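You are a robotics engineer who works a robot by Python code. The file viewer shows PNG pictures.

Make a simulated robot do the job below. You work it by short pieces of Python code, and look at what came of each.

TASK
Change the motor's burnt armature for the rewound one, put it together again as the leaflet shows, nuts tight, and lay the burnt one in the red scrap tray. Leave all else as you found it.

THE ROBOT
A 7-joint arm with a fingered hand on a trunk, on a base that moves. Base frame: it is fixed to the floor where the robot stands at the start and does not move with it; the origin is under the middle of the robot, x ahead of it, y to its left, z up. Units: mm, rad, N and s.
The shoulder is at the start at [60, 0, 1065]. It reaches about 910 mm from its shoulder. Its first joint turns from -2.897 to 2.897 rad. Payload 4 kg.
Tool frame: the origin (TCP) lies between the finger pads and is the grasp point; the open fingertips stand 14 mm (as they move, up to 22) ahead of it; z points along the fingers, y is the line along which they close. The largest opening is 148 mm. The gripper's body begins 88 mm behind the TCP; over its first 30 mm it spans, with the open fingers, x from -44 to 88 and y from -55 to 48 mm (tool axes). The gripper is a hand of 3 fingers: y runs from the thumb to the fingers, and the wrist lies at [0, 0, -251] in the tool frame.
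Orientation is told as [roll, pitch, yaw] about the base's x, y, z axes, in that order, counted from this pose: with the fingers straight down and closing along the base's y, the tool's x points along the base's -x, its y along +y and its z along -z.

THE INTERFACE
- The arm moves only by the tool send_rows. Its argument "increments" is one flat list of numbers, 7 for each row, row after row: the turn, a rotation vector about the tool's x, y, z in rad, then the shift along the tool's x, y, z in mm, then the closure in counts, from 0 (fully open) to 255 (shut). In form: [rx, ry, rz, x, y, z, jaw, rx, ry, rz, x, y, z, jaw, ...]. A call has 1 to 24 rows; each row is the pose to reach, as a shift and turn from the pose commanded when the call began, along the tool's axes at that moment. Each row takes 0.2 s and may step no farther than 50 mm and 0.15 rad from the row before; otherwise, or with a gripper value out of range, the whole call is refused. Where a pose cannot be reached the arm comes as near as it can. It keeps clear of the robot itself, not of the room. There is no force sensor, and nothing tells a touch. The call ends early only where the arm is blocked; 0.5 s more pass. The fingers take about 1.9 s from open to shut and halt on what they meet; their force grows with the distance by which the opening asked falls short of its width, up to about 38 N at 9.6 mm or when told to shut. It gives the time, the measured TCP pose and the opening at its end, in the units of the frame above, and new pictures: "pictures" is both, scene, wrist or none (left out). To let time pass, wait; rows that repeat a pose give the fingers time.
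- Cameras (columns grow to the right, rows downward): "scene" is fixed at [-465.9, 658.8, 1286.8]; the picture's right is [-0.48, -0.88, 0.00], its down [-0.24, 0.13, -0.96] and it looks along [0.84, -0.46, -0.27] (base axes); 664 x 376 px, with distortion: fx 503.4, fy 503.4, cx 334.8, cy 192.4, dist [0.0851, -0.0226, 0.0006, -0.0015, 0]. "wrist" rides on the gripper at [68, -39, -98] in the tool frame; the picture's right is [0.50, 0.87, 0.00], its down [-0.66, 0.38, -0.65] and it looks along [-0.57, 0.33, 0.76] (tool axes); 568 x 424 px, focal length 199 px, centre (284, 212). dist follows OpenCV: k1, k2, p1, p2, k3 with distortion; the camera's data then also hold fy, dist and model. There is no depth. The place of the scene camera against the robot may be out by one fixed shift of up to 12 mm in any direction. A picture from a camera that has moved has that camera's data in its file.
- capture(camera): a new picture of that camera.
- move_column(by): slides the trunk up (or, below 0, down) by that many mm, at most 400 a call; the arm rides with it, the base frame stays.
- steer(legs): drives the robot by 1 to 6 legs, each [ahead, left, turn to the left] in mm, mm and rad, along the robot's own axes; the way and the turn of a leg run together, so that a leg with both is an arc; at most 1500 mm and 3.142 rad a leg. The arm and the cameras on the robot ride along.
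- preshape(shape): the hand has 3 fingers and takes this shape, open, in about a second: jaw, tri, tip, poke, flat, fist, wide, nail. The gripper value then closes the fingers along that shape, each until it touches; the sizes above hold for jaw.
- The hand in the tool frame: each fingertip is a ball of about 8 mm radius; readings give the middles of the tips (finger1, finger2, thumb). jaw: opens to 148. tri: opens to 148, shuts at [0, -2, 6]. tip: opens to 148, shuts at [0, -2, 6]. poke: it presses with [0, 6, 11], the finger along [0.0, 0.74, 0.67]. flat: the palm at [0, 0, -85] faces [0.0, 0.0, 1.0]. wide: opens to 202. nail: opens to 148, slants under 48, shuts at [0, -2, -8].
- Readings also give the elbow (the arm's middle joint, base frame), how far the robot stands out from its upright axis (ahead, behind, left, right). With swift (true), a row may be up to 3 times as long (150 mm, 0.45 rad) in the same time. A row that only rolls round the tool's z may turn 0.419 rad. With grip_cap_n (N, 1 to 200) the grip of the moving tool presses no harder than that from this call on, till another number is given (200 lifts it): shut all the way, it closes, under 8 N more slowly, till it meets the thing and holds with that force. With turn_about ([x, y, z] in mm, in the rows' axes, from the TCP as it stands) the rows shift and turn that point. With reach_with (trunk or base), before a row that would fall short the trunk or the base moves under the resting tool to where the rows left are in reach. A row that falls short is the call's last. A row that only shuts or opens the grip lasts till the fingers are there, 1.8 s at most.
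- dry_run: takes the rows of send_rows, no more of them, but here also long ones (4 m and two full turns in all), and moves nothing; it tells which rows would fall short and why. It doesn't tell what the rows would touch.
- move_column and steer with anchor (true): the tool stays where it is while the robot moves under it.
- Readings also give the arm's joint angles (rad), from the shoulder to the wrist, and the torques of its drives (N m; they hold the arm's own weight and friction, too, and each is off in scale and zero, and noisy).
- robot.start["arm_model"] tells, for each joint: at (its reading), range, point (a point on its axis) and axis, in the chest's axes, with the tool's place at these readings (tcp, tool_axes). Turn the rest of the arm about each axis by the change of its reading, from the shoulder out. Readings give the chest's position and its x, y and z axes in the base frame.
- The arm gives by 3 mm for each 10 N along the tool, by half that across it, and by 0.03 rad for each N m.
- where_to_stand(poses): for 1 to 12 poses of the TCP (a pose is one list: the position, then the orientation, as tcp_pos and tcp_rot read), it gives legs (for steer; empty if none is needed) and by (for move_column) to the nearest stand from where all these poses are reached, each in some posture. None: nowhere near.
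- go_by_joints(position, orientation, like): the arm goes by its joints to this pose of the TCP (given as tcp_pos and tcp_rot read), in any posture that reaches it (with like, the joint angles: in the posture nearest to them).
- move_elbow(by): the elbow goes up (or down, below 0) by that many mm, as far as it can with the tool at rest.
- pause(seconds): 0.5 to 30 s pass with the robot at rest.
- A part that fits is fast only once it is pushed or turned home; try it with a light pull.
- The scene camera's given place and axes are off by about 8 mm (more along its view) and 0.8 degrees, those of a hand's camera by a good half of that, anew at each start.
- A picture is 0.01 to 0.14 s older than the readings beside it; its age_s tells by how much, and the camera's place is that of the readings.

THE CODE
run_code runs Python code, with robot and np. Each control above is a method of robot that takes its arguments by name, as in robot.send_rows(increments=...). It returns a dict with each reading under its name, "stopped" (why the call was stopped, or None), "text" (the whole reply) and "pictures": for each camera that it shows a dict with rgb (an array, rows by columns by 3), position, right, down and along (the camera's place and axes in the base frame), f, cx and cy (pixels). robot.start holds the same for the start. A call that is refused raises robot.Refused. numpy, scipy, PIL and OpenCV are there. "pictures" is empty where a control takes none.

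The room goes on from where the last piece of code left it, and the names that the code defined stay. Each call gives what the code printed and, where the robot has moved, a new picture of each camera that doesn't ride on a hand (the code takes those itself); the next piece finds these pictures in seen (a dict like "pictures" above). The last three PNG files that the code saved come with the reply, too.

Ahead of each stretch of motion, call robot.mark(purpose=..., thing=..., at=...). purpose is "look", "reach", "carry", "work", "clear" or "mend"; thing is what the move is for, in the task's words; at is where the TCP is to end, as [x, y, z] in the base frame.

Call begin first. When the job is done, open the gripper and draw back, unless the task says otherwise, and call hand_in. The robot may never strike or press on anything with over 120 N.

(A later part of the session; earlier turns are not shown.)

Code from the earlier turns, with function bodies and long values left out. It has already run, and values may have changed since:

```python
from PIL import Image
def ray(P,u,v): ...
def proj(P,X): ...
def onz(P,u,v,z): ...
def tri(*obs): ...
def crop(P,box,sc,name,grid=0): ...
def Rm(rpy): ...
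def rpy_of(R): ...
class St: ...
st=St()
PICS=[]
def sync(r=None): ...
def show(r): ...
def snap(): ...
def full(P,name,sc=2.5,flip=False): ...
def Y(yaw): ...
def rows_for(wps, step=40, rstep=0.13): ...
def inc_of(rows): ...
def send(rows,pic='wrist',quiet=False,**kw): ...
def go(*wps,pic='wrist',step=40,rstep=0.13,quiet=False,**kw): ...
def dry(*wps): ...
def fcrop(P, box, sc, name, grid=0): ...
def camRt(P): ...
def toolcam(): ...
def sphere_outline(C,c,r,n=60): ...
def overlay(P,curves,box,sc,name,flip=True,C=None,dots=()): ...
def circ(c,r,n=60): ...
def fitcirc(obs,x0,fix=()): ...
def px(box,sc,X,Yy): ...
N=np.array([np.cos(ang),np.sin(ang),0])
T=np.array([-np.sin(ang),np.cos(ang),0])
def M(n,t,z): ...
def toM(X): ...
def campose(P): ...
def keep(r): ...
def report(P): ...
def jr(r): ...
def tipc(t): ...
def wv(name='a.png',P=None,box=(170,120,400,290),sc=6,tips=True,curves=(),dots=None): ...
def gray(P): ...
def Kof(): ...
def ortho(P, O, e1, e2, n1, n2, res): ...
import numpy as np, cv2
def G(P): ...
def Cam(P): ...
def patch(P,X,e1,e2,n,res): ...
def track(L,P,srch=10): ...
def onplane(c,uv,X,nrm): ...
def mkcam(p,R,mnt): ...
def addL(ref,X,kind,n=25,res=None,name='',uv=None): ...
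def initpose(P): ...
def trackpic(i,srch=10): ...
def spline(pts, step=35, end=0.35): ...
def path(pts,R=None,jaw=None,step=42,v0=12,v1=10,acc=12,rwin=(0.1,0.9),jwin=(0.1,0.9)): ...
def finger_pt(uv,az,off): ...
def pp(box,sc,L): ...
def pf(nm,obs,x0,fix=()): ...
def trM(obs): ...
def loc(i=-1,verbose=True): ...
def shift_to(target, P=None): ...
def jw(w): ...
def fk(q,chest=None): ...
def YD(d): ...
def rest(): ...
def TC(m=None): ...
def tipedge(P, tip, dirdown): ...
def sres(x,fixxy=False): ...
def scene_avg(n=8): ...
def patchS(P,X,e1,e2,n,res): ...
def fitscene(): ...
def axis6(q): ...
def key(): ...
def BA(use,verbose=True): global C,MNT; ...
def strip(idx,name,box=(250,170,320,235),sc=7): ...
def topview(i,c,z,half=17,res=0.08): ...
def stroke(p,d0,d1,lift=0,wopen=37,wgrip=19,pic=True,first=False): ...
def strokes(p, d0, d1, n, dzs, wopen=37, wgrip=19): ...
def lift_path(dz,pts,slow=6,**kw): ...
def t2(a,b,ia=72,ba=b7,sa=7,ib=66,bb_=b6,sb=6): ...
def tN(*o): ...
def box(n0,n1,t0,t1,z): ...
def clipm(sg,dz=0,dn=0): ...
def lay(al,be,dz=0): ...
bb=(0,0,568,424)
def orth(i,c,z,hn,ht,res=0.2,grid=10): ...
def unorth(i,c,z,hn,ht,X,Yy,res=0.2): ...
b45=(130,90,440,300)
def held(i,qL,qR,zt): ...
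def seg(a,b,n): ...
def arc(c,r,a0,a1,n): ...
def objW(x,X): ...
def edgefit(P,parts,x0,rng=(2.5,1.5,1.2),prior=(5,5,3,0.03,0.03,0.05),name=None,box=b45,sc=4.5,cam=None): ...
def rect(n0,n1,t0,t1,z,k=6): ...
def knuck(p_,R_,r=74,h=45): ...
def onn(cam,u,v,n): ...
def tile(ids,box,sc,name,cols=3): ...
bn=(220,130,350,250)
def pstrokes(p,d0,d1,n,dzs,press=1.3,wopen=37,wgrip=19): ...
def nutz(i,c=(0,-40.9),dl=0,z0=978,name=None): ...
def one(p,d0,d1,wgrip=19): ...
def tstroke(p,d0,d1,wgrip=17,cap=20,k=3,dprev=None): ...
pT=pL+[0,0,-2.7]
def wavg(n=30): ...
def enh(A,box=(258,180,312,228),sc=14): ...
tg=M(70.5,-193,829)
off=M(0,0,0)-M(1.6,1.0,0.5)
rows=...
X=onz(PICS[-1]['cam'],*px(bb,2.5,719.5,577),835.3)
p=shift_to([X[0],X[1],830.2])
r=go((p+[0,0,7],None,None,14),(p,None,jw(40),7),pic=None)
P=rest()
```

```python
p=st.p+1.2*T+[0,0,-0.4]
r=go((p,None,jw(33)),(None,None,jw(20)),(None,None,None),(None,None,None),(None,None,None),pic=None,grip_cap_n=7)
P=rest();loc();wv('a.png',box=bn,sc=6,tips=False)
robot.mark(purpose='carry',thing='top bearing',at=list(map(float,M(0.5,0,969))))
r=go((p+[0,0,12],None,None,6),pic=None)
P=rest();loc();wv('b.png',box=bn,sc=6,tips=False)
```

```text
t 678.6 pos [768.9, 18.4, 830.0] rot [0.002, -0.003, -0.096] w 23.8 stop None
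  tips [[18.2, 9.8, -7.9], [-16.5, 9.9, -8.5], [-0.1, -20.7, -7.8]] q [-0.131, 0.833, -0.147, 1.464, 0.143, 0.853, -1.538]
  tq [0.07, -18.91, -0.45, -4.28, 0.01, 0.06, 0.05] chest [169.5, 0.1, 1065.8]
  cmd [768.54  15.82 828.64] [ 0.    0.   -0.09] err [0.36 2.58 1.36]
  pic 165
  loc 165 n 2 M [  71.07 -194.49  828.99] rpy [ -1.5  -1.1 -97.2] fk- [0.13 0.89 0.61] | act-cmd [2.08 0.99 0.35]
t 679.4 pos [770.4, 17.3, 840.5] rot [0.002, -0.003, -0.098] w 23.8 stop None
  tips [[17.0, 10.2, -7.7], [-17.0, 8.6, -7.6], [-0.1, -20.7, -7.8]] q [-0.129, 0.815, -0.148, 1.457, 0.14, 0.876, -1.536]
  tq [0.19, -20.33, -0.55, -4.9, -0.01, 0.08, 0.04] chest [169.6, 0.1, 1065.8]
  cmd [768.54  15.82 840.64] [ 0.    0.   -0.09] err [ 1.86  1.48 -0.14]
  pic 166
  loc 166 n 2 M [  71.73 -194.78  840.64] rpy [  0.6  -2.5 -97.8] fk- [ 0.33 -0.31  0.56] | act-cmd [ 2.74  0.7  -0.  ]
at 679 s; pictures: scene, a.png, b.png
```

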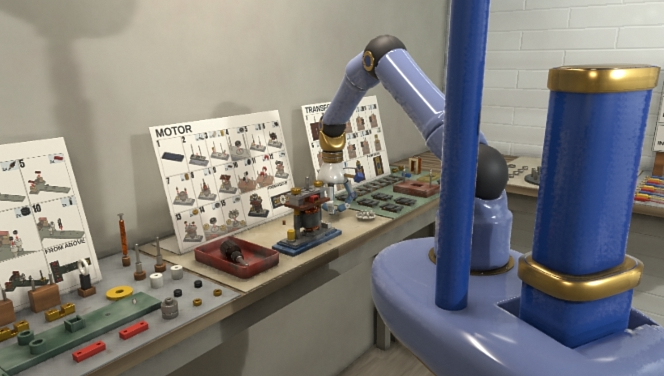

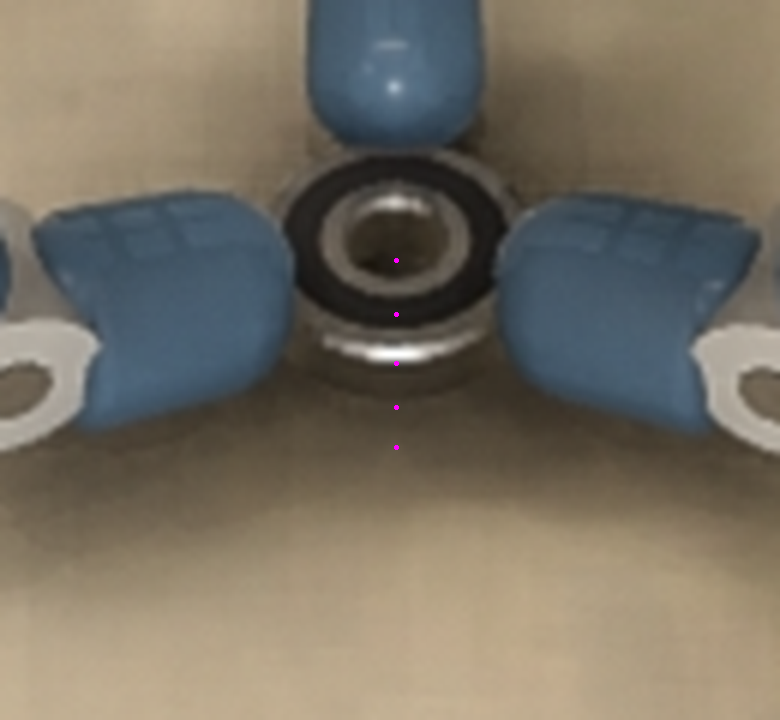

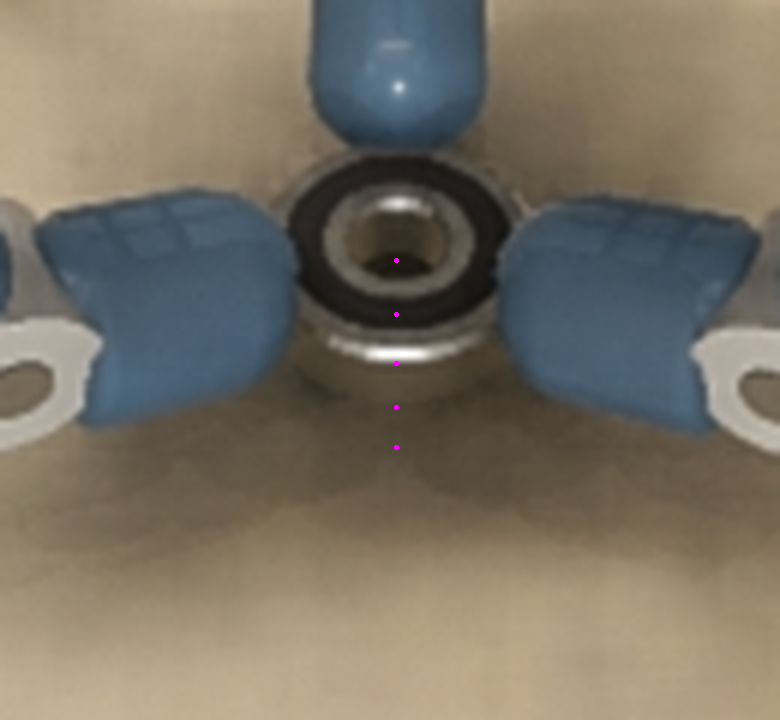

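```python
off=M(0,0,0)-M(1.6,1.2,0.4)
rows=path([M(68,-188,900),M(48,-135,985),M(15,-45,1018),M(1,-4,1013)+off,M(0,0,1005)+off],step=40,v0=10,v1=5,acc=7)
r=send(rows,pic=None)
P=rest();loc();wv('a.png',box=bn,sc=9,tips=False)
```

```text
t 682.3 pos [624.9, 164.1, 1006.0] rot [0.002, -0.003, -0.098] w 23.4 stop None
  tips [[17.0, 10.2, -7.7], [-15.1, 9.8, -7.8], [-0.1, -20.7, -7.8]] q [-0.461, 0.276, -0.079, 1.798, 0.023, 1.068, -1.098]
  tq [0.58, -13.7, -0.01, -5.4, 0.06, 0.15, -0.03] chest [169.4, 0.1, 1065.8]
  cmd [ 623.23  162.82 1004.6 ] [ 0.    0.   -0.09] err [1.67 1.28 1.4 ]
  pic 167
  loc 167 n 25 M [   0.96   -0.57 1005.24] rpy [ -0.6  -1.9 -97.8] fk- [-0.44 -0.2  -0.17] | act-cmd [2.56 0.63 0.64]
at 682 s; pictures: scene, a.png
```

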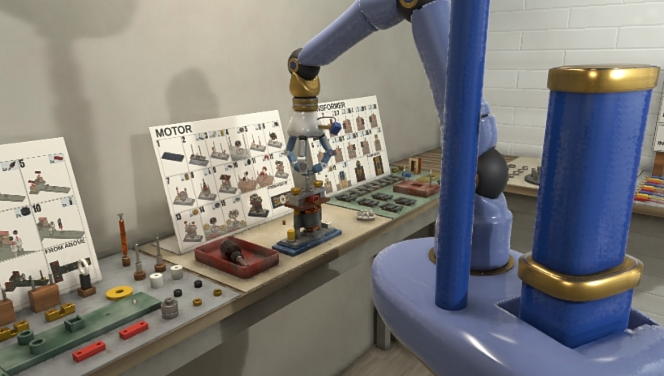

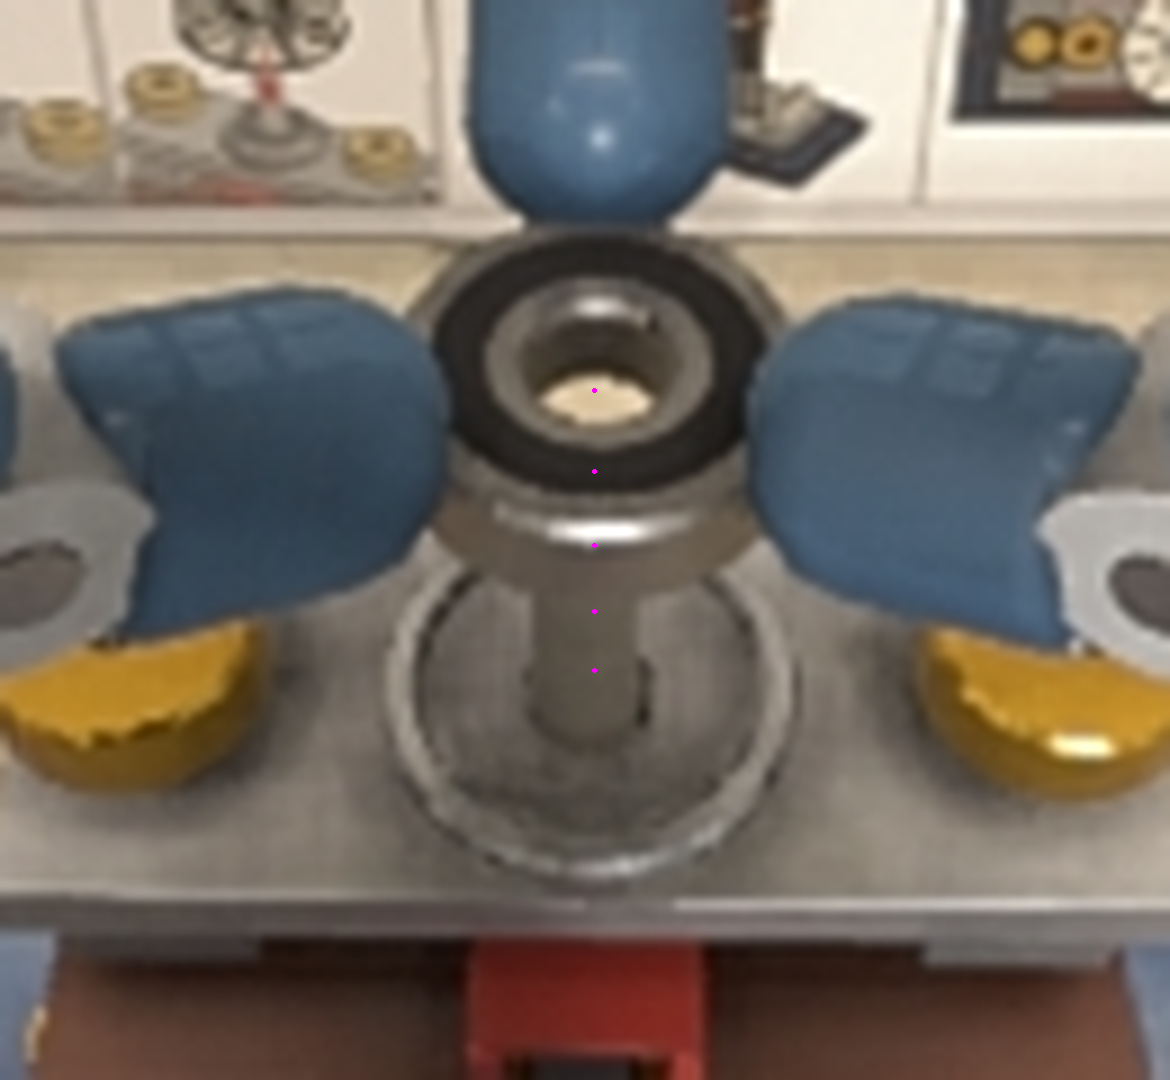

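```python
P=PICS[167];zt=toM(P['bp'])[2]
for dz in (3.5,4.5,5.5): print('bore',dz,toM(onz(P['cam'],*px(bn,9,598,360),zt+dz)))
# bearing pose from its circles
BGM=[arc((0,0,0),7.9,0,360,24),arc((0,0,0),12.2,-70,70,14),arc((0,0,0),12.2,140,220,10),arc((0,0,-8.5),14.6,135,225,14)]
for i,x0 in [(164,[70.3,-194,835.3,0,0,0]),(167,[1,-0.7,zt+4,0,0,0])]:
    edgefit(PICS[i],BGM,x0,rng=(1.5,1,1),prior=(5,5,3,0.02,0.02,1e-4),name=f't{i}.png',box=(255,175,315,230),sc=11)
RGM=[arc((0,0,4.1),18.4,70,290,30),arc((0,0,4.1),15.4,50,100,8),arc((0,0,4.1),15.4,260,310,8)]
edgefit(P,RGM,[0.5,0,961.9,0,0,0],rng=(1.5,1,1),prior=(5,5,0.1,1e-4,1e-4,1e-4),name='t1.png',box=(255,145,315,200),sc=11)
Image.fromarray(np.hstack([np.array(Image.open(f't{k}.png')) for k in (167,1)])).save('a.png')
ims=[]
for i in (162,143,147,116):
    uv=proj(PICS[i]['cam'],M(0,0,996.2));bx_=tuple(int(v) for v in (uv[0]-15,uv[1]-20,uv[0]+15,uv[1]+15))
    overlay(PICS[i],[circ(M(0,0,995.2),4.5)],bx_,12,'t.png',C=PICS[i]['cam'],dots=[M(0,0,996.2)]);ims.append(np.array(Image.open('t.png'))[:420,:360])
Image.fromarray(np.hstack(ims)).save('b.png')
```

```text
bore 3.5 [   0.94   -0.8  1008.74]
bore 4.5 [   0.08   -0.79 1009.74]
bore 5.5 [  -0.77   -0.78 1010.74]
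  pose [  67.75 -194.15  836.96] rot deg [-0.   1.6  0. ] n 62 rms 0.2 sd [0.28 0.06 0.36] [0.6  0.47 0.01]
  pose [  -1.45   -0.83 1011.66] rot deg [ 0.8   1.51 -0.  ] n 59 rms 0.22 sd [0.32 0.06 0.4 ] [0.64 0.49 0.01]
  pose [ -0.19  -0.1  961.93] rot deg [ 0. -0. -0.] n 43 rms 0.54 sd [0.14 0.09 0.11] [0.01 0.01 0.01]
at 682 s; pictures: a.png, t.png, b.png
```

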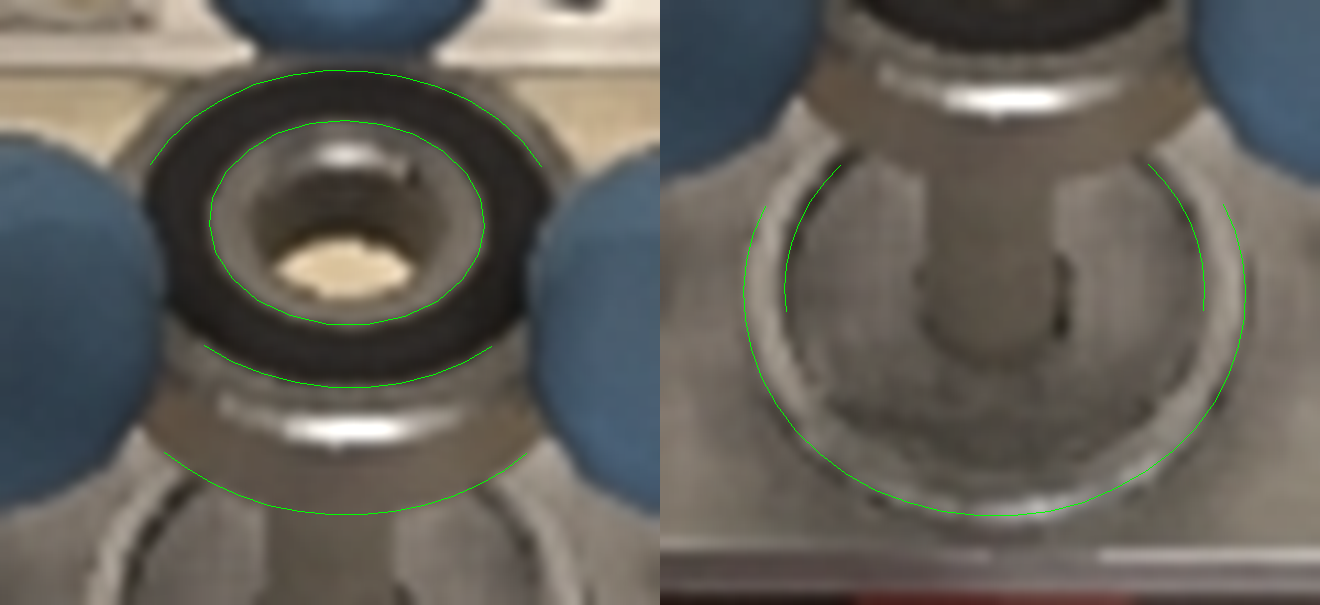

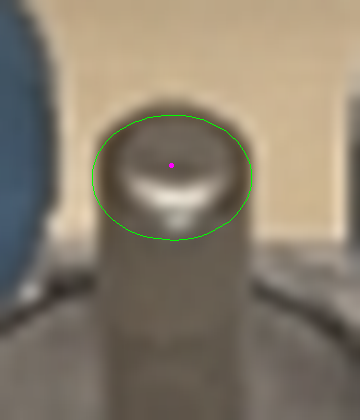

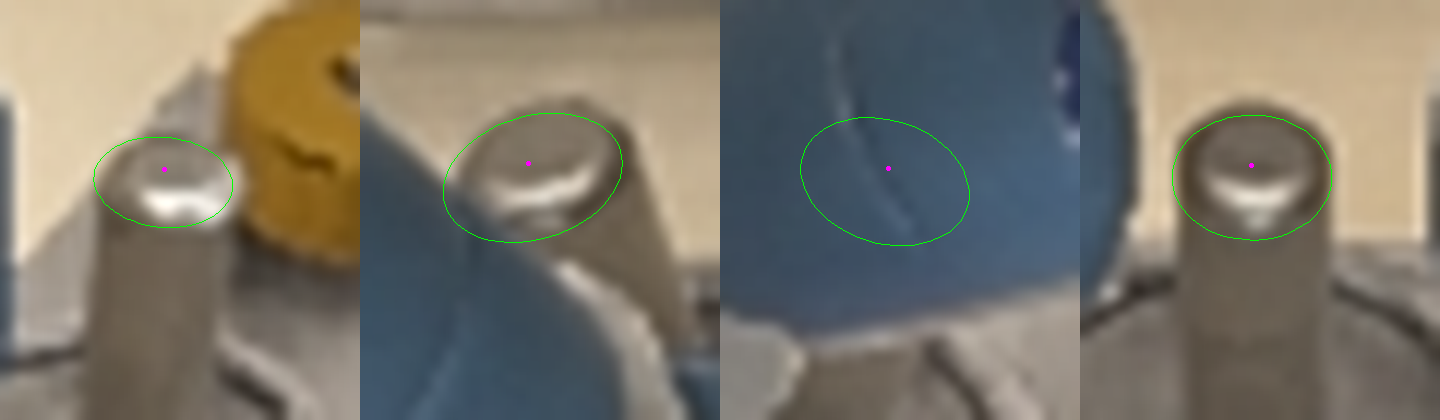

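```python
p=st.p-0.3*N+1.2*T
r=go((p+[0,0,-2.5],None,None,3),(p+[0,0,-11.5],None,None,2.3),pic=None)
P=rest();loc();wv('a.png',box=bn,sc=9,tips=False)
```

```text
t 683.7 pos [624.5, 164.6, 993.7] rot [0.002, -0.003, -0.096] w 23.5 stop None
  tips [[17.0, 10.2, -7.7], [-17.6, 9.6, -7.9], [-0.1, -20.7, -7.8]] q [-0.463, 0.286, -0.075, 1.819, 0.024, 1.037, -1.098]
  tq [0.16, -12.44, 0.03, -4.23, 0.08, 0.45, -0.02] chest [169.7, 0.2, 1065.8]
  cmd [622.45 163.79 993.1 ] [ 0.    0.   -0.09] err [2.05 0.81 0.6 ]
  pic 168
  loc 168 n 22 M [  0.39   1.05 994.85] rpy [  1.3  -1.4 -95.7] fk- [-0.63  0.73 -0.35] | act-cmd [2.29 1.05 1.75]
at 684 s; pictures: scene, a.png
```

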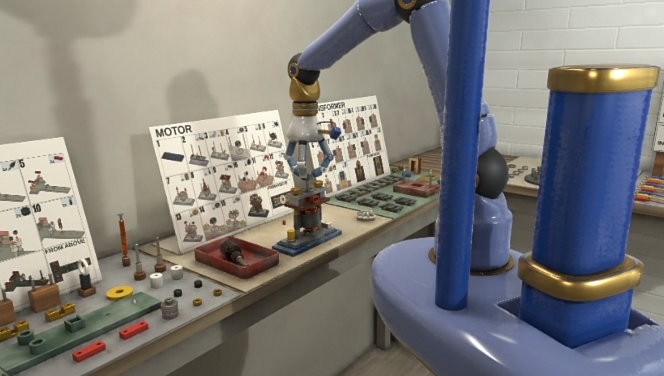

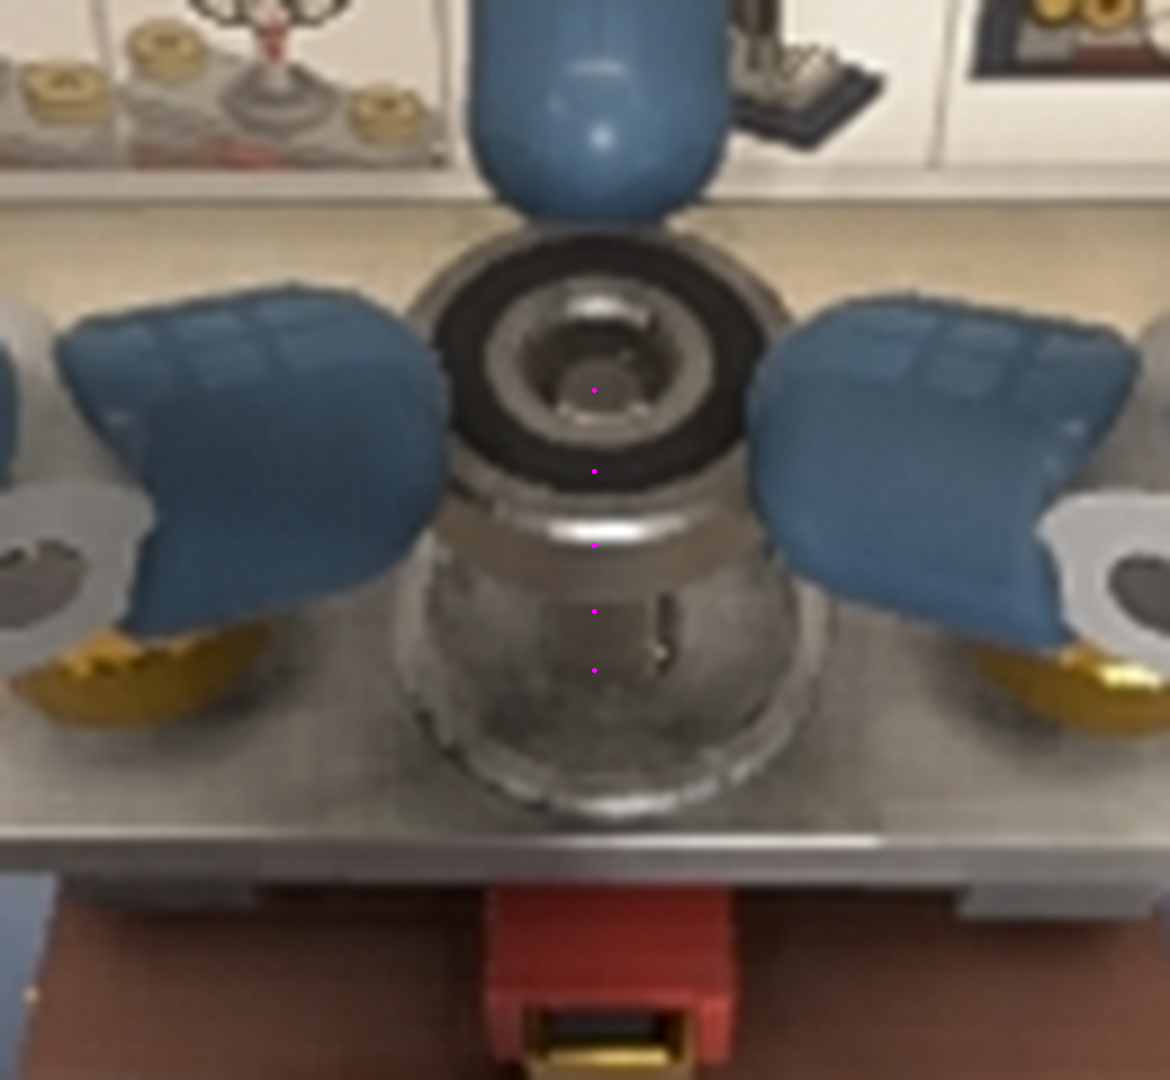

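```python
p=st.p-0.9*T+0.1*N
r=go((p+[0,0,-4],None,None,4),(p+[0,0,-22],None,None,4.5),pic=None)
P=rest();loc();wv('a.png',box=(200,130,370,250),sc=8,tips=False)
S=scene_avg(12);crop(S,(280,160,340,210),16,'b.png')
```

```text
t 685.1 pos [624.3, 165.2, 972.5] rot [0.002, -0.003, -0.096] w 23.4 stop None
  tips [[17.0, 10.2, -7.7], [-17.6, 9.6, -7.9], [-0.1, -20.7, -7.8]] q [-0.457, 0.316, -0.072, 1.854, 0.026, 0.974, -1.101]
  tq [0.45, -13.87, -0.21, -3.8, -0.13, 0.59, 0.02] chest [169.7, 0.3, 1065.8]
  cmd [622.92 163.01 971.1 ] [ 0.    0.   -0.09] err [1.38 2.19 1.4 ]
  pic 169
  loc 169 n 22 M [  0.3    0.45 973.05] rpy [  0.1  -1.1 -96.2] fk- [-1.03 -0.1  -1.59] | act-cmd [2.1  1.35 1.95]
at 685 s; pictures: scene, a.png, b.png
```

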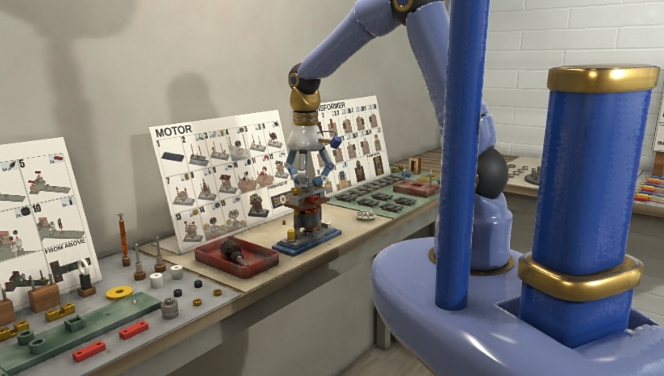

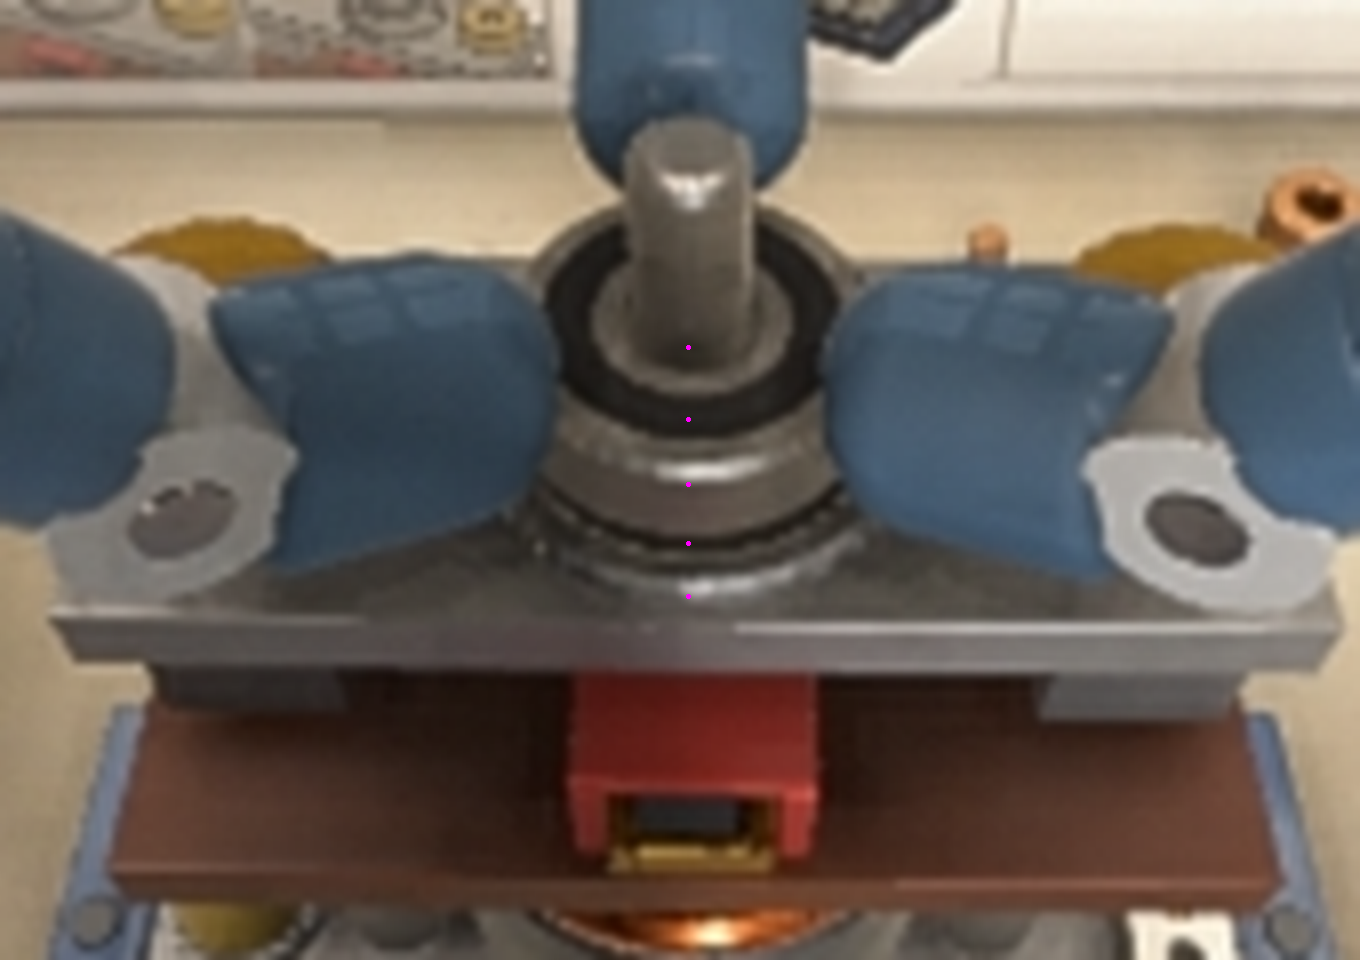

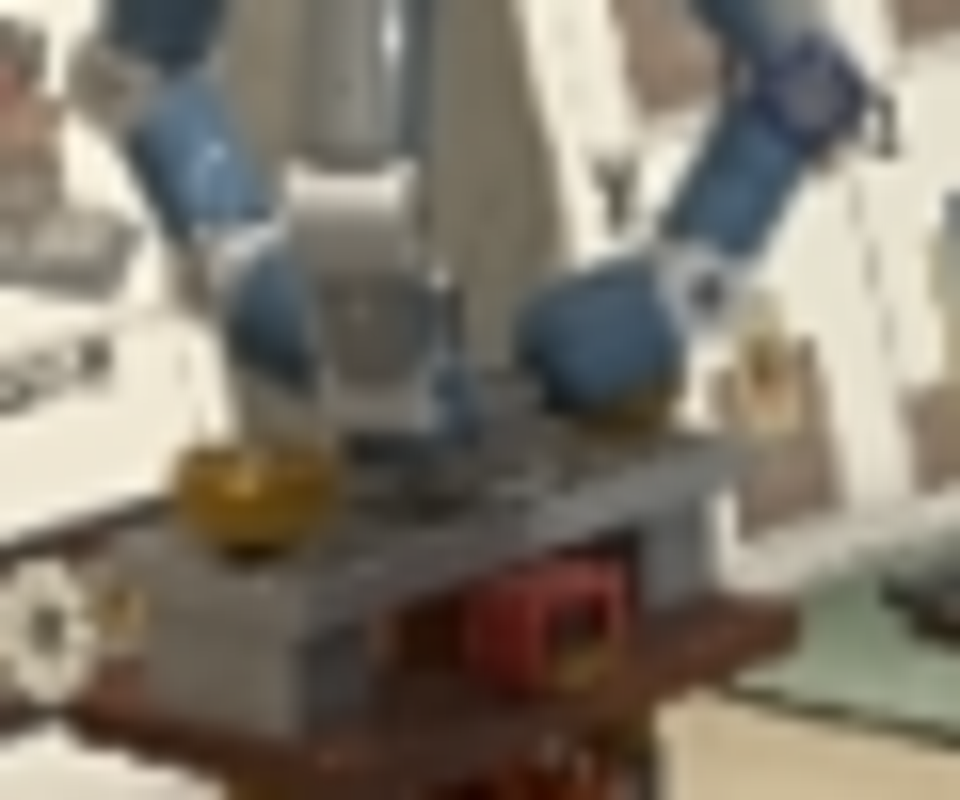

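```python
p=st.p-0.3*T+0.4*N
r=go((p+[0,0,-4.5],None,None,1.5),pic=None)
P=rest();loc();wv('a.png',box=(200,130,370,250),sc=8,tips=False)
```

```text
t 686.1 pos [625.1, 164.3, 968.6] rot [0.002, -0.003, -0.096] w 23.4 stop None
  tips [[17.0, 10.2, -7.7], [-17.6, 9.6, -7.9], [-0.1, -20.7, -7.8]] q [-0.456, 0.319, -0.072, 1.859, 0.028, 0.963, -1.103]
  tq [0.58, -12.06, -0.16, -3.52, -0.16, 0.6, -0.05] chest [169.6, 0.3, 1065.8]
  cmd [623.41 162.91 966.6 ] [ 0.    0.   -0.09] err [1.69 1.39 2.  ]
  pic 170
  loc 170 n 19 M [  0.36  -0.06 969.16] rpy [  0.4  -1.6 -96.1] fk- [-0.63  0.28 -0.42] | act-cmd [1.76 1.14 2.56]
at 686 s; pictures: scene, a.png
```

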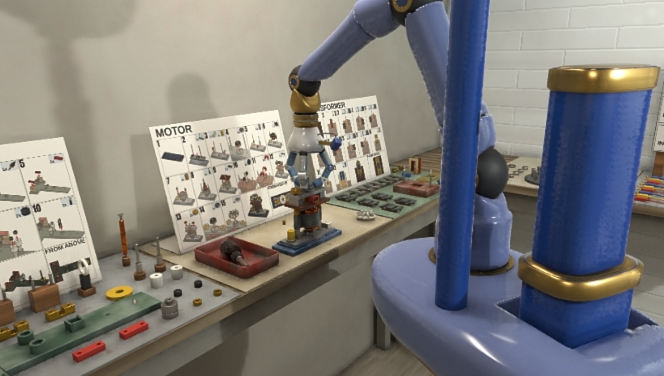

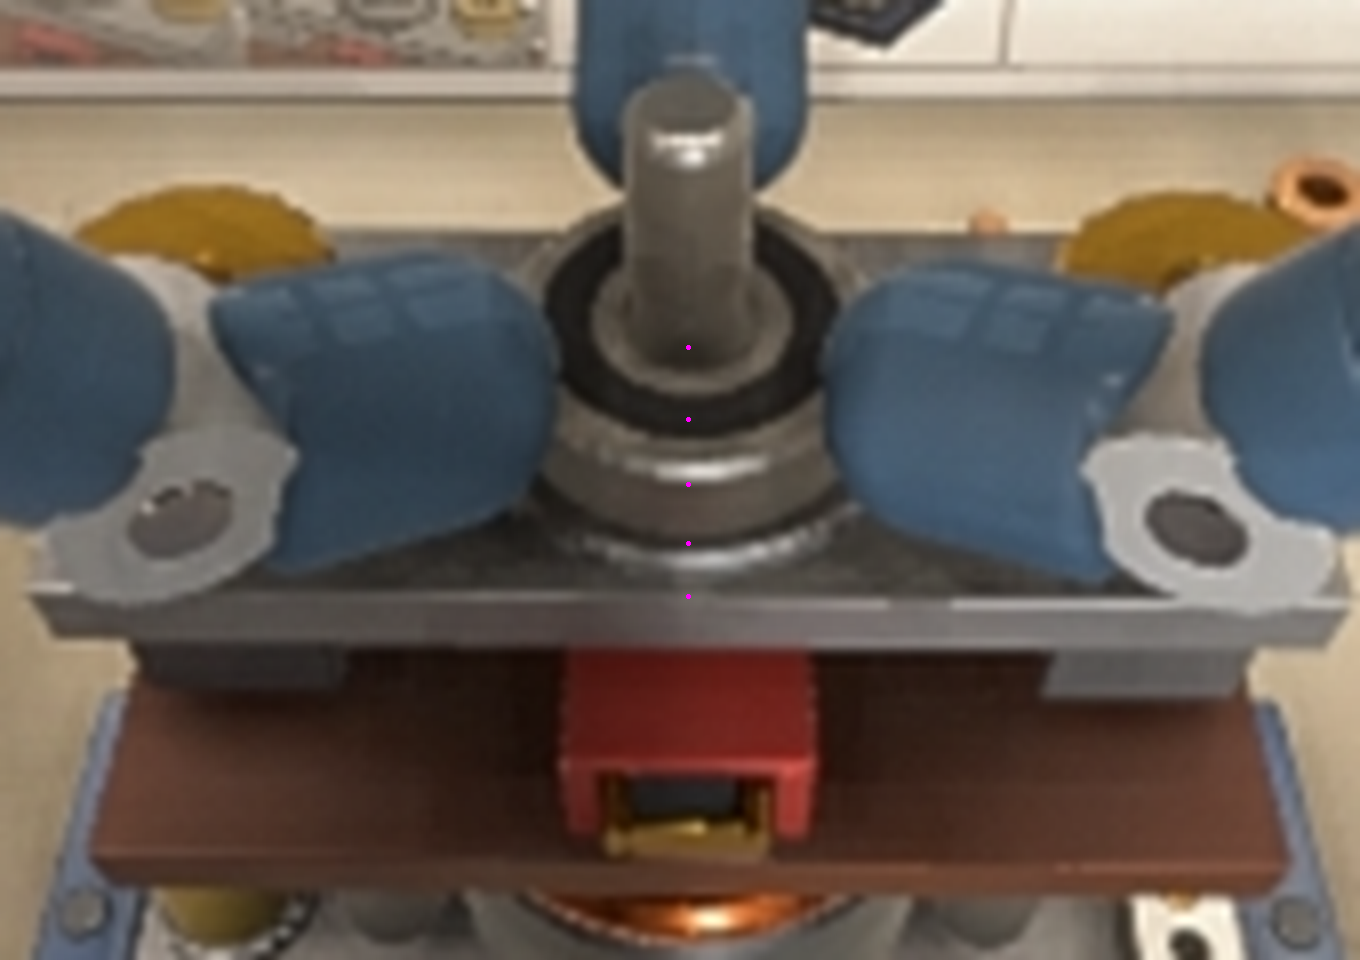

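```python
p=st.p+0.3*N
r=go((p+[0,0,-2.5],None,None,1.3),pic=None)
P=rest();loc();wv('a.png',box=(200,130,370,250),sc=8,tips=False)
wv('b.png',P=PICS[62],box=(200,130,370,250),sc=8,tips=False)
```

```text
t 687.0 pos [624.1, 164.0, 966.0] rot [0.002, -0.003, -0.096] w 23.8 stop None
  tips [[17.0, 10.2, -7.7], [-17.6, 9.1, -6.6], [-0.3, -20.6, -8.6]] q [-0.456, 0.325, -0.072, 1.859, 0.026, 0.958, -1.103]
  tq [0.21, -11.91, -0.22, -3.49, -0.09, 0.68, 0.03] chest [169.5, 0.2, 1065.8]
  cmd [623.68 163.03 964.1 ] [ 0.    0.   -0.09] err [0.42 0.97 1.9 ]
  pic 171
  loc 171 n 18 M [  0.52  -0.46 966.55] rpy [ -0.2  -1.4 -95.7] fk- [-0.15  0.18 -0.37] | act-cmd [1.62 0.74 2.45]
at 687 s; pictures: scene, a.png, b.png
```

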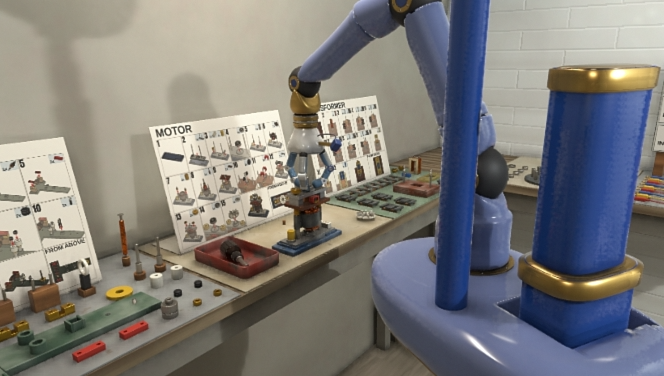

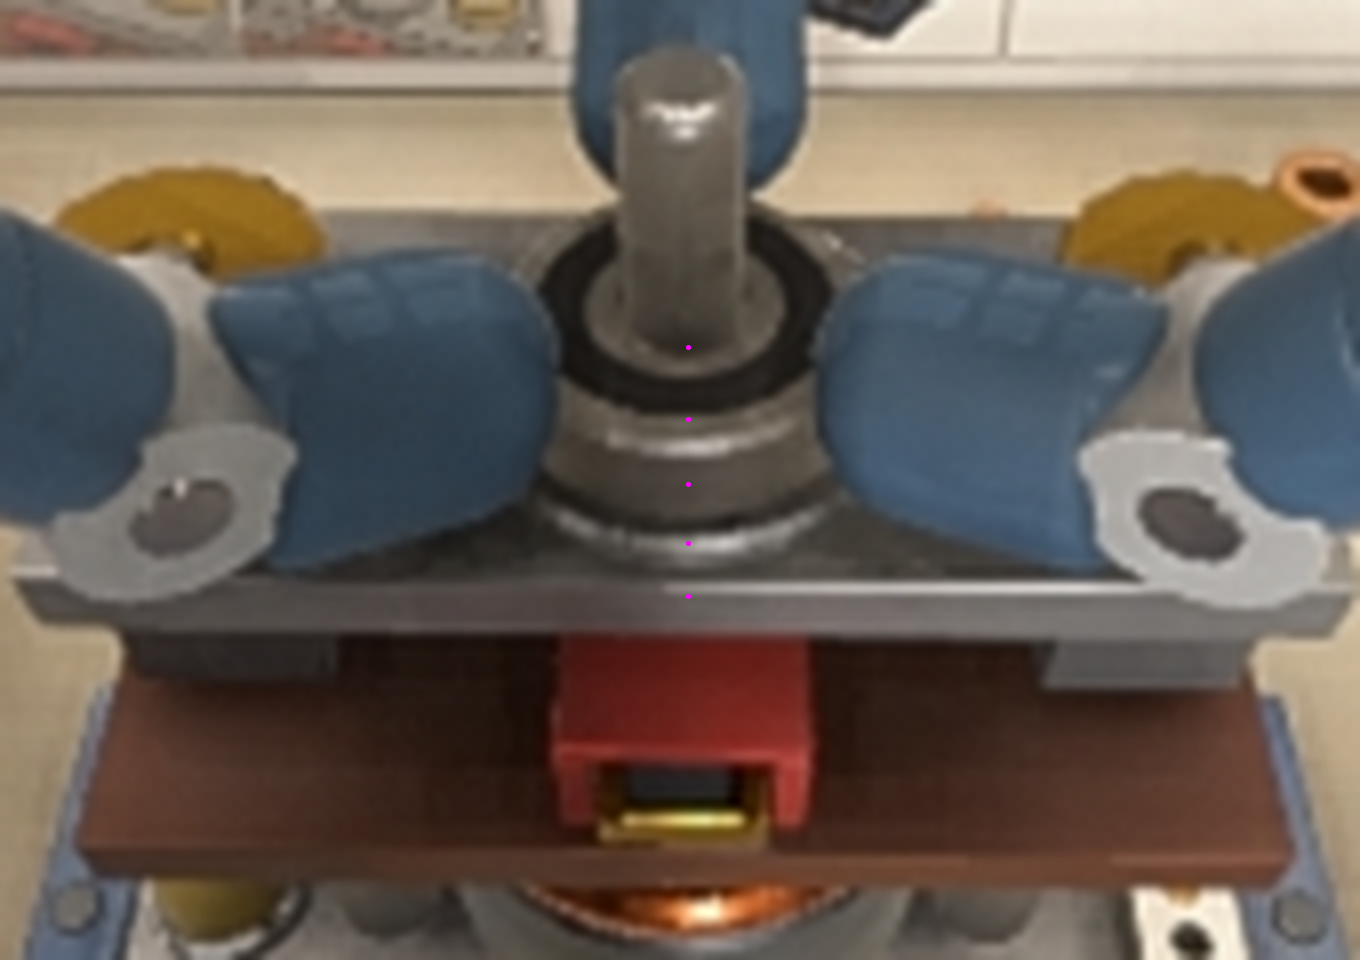

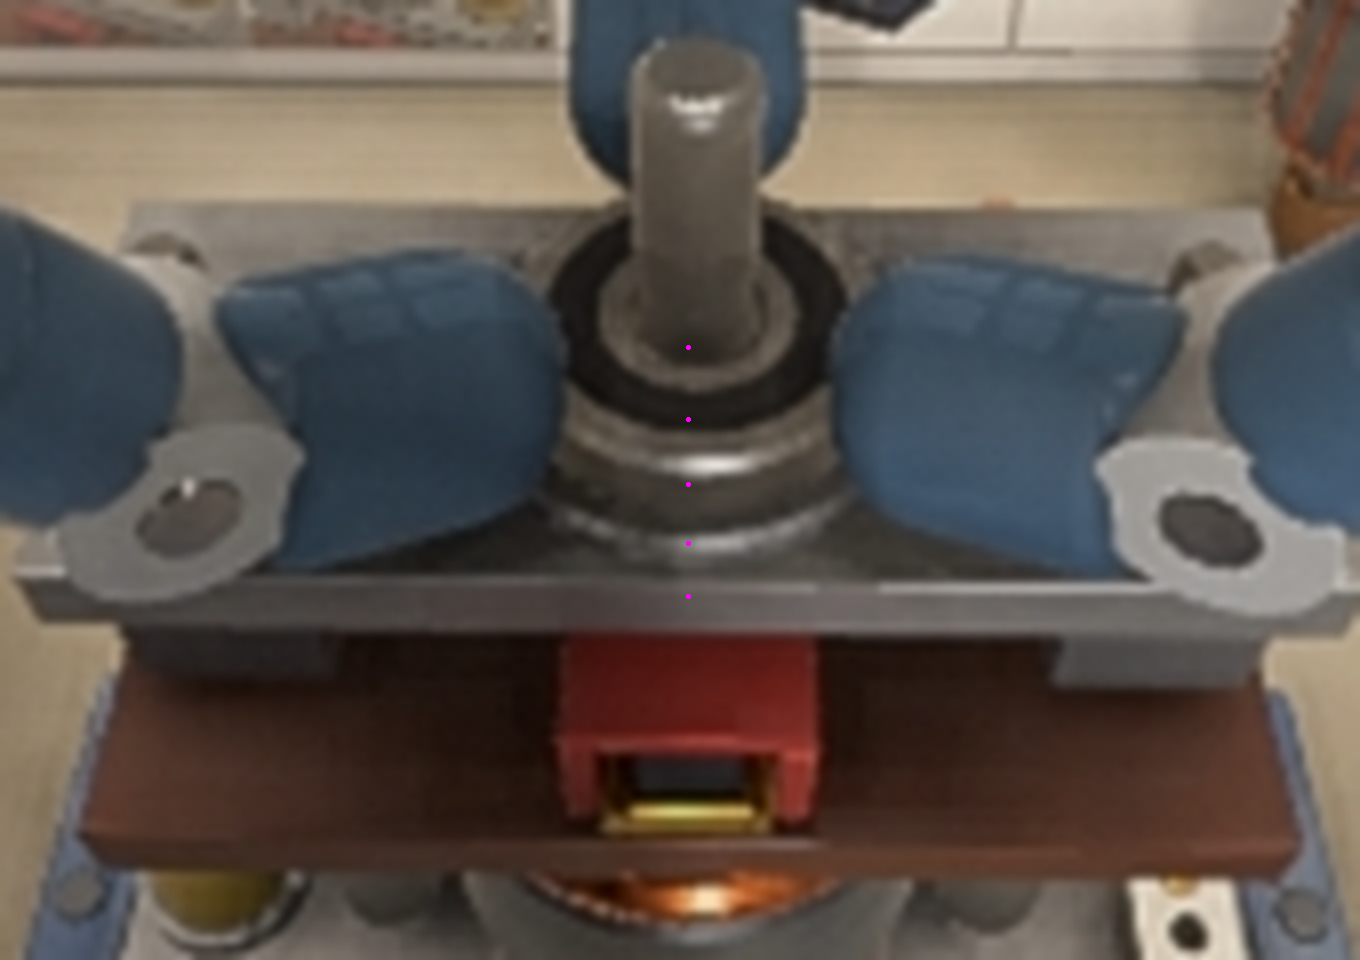

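```python
p=st.p+1.2*N
r=go((p+[0,0,0.5],None,None,0.7),(p+[0,0,-0.3],None,None,1),pic=None)
P=rest();loc();wv('a.png',box=(200,130,370,250),sc=8,tips=False)
```

```text
t 688.0 pos [624.6, 164.3, 965.8] rot [0.002, -0.003, -0.096] w 23.6 stop None
  tips [[17.1, 9.0, -8.2], [-17.6, 9.1, -6.6], [-0.3, -20.6, -8.6]] q [-0.454, 0.326, -0.072, 1.855, 0.026, 0.958, -1.103]
  tq [-0.03, -12.41, -0.09, -3.63, -0.14, 0.09, 0.06] chest [169.3, 0.1, 1065.8]
  cmd [624.77 163.53 963.8 ] [ 0.    0.   -0.09] err [-0.17  0.77  2.  ]
  pic 172
  loc 172 n 19 M [  1.11  -0.49 966.21] rpy [  0.   -1.9 -96. ] fk- [ 0.76 -0.7   0.69] | act-cmd [1.01 0.71 2.41]
at 688 s; pictures: scene, a.png
```

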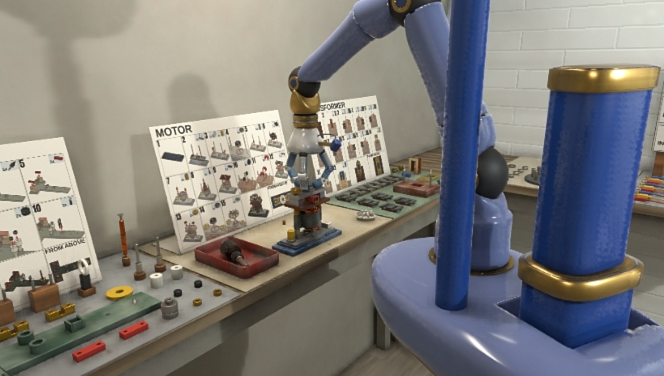

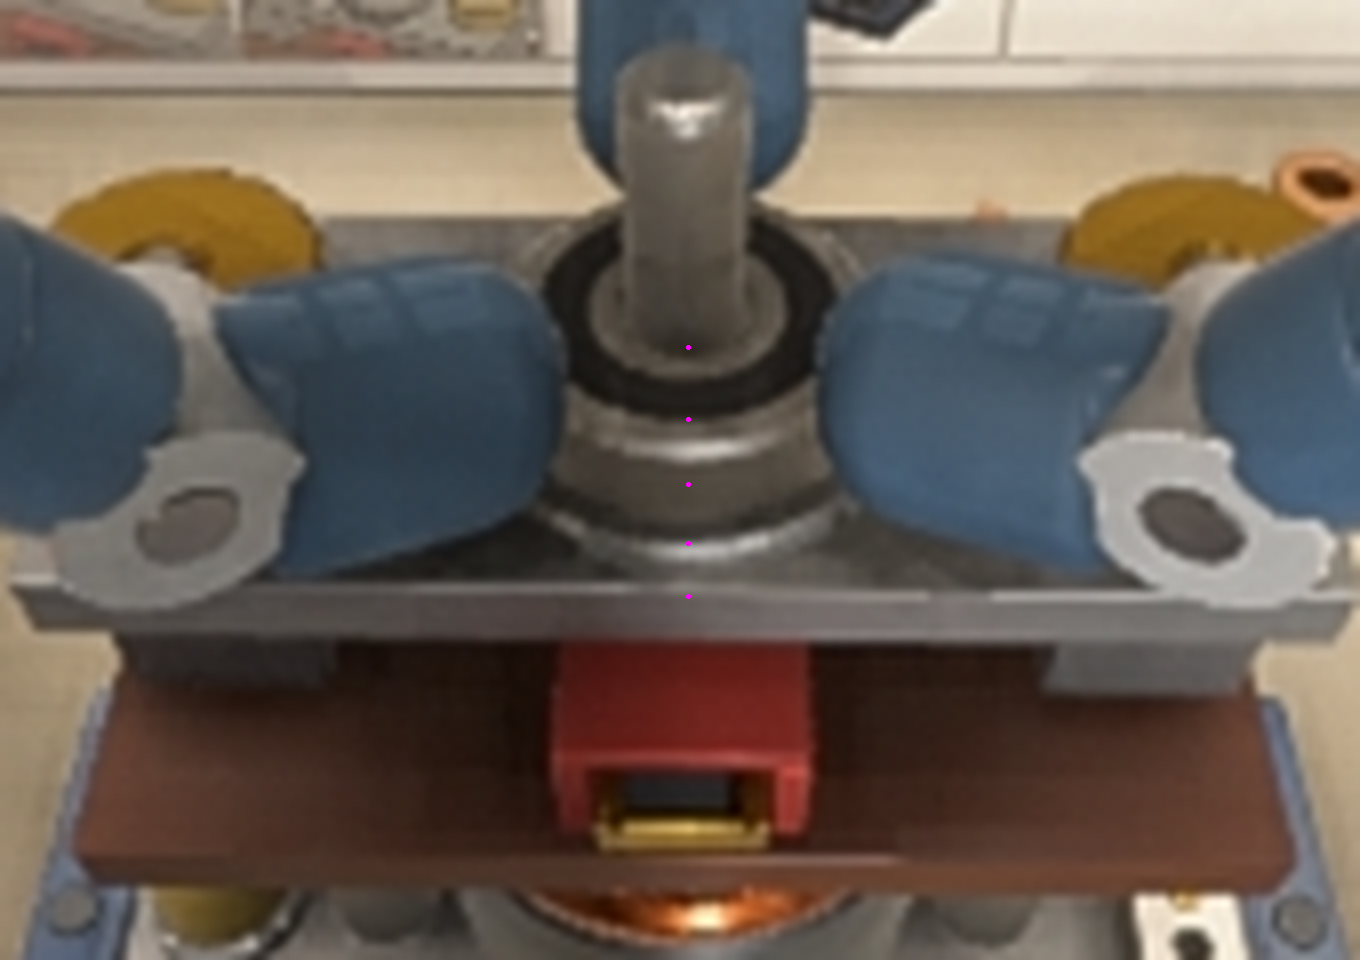

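```python
robot.mark(purpose='clear',thing='top bearing',at=list(map(float,M(0.5,0,980))))
p=st.p.copy()
r=go((p+[0,0,1.5],None,jw(32)),(None,None,None),(p+[0,0,14],None,jw(34),7),pic=None)
P=rest();loc();wv('a.png',box=(225,130,345,230),sc=11,tips=False)
for i in (58,60,61): print(i,toM(PICS[i]['bp']))
wv('b.png',P=PICS[60],box=(225,130,345,230),sc=11,tips=False)
```

```text
t 689.3 pos [626.6, 164.2, 979.1] rot [0.002, -0.003, -0.098] w 33.2 stop None
  tips [[21.5, 12.6, -8.4], [-22.1, 13.3, -8.1], [0.4, -24.9, -7.9]] q [-0.454, 0.309, -0.07, 1.834, 0.024, 0.997, -1.101]
  tq [-0.24, -13.93, 0.23, -5.08, -0.03, 0.12, 0.06] chest [169.6, 0.1, 1065.8]
  cmd [624.77 163.53 977.8 ] [ 0.    0.   -0.09] err [1.83 0.67 1.3 ]
  pic 173
  loc 173 n 23 M [  1.72  -0.92 979.09] rpy [ -0.   -2.  -97.1] fk- [0.36 0.57 1.13] | act-cmd [1.62 0.28 1.29]
58 [ -0.14  -0.18 992.37]
60 [  0.99  -0.49 982.95]
61 [ -0.54  -1.1  962.41]
at 689 s; pictures: scene, a.png, b.png
```

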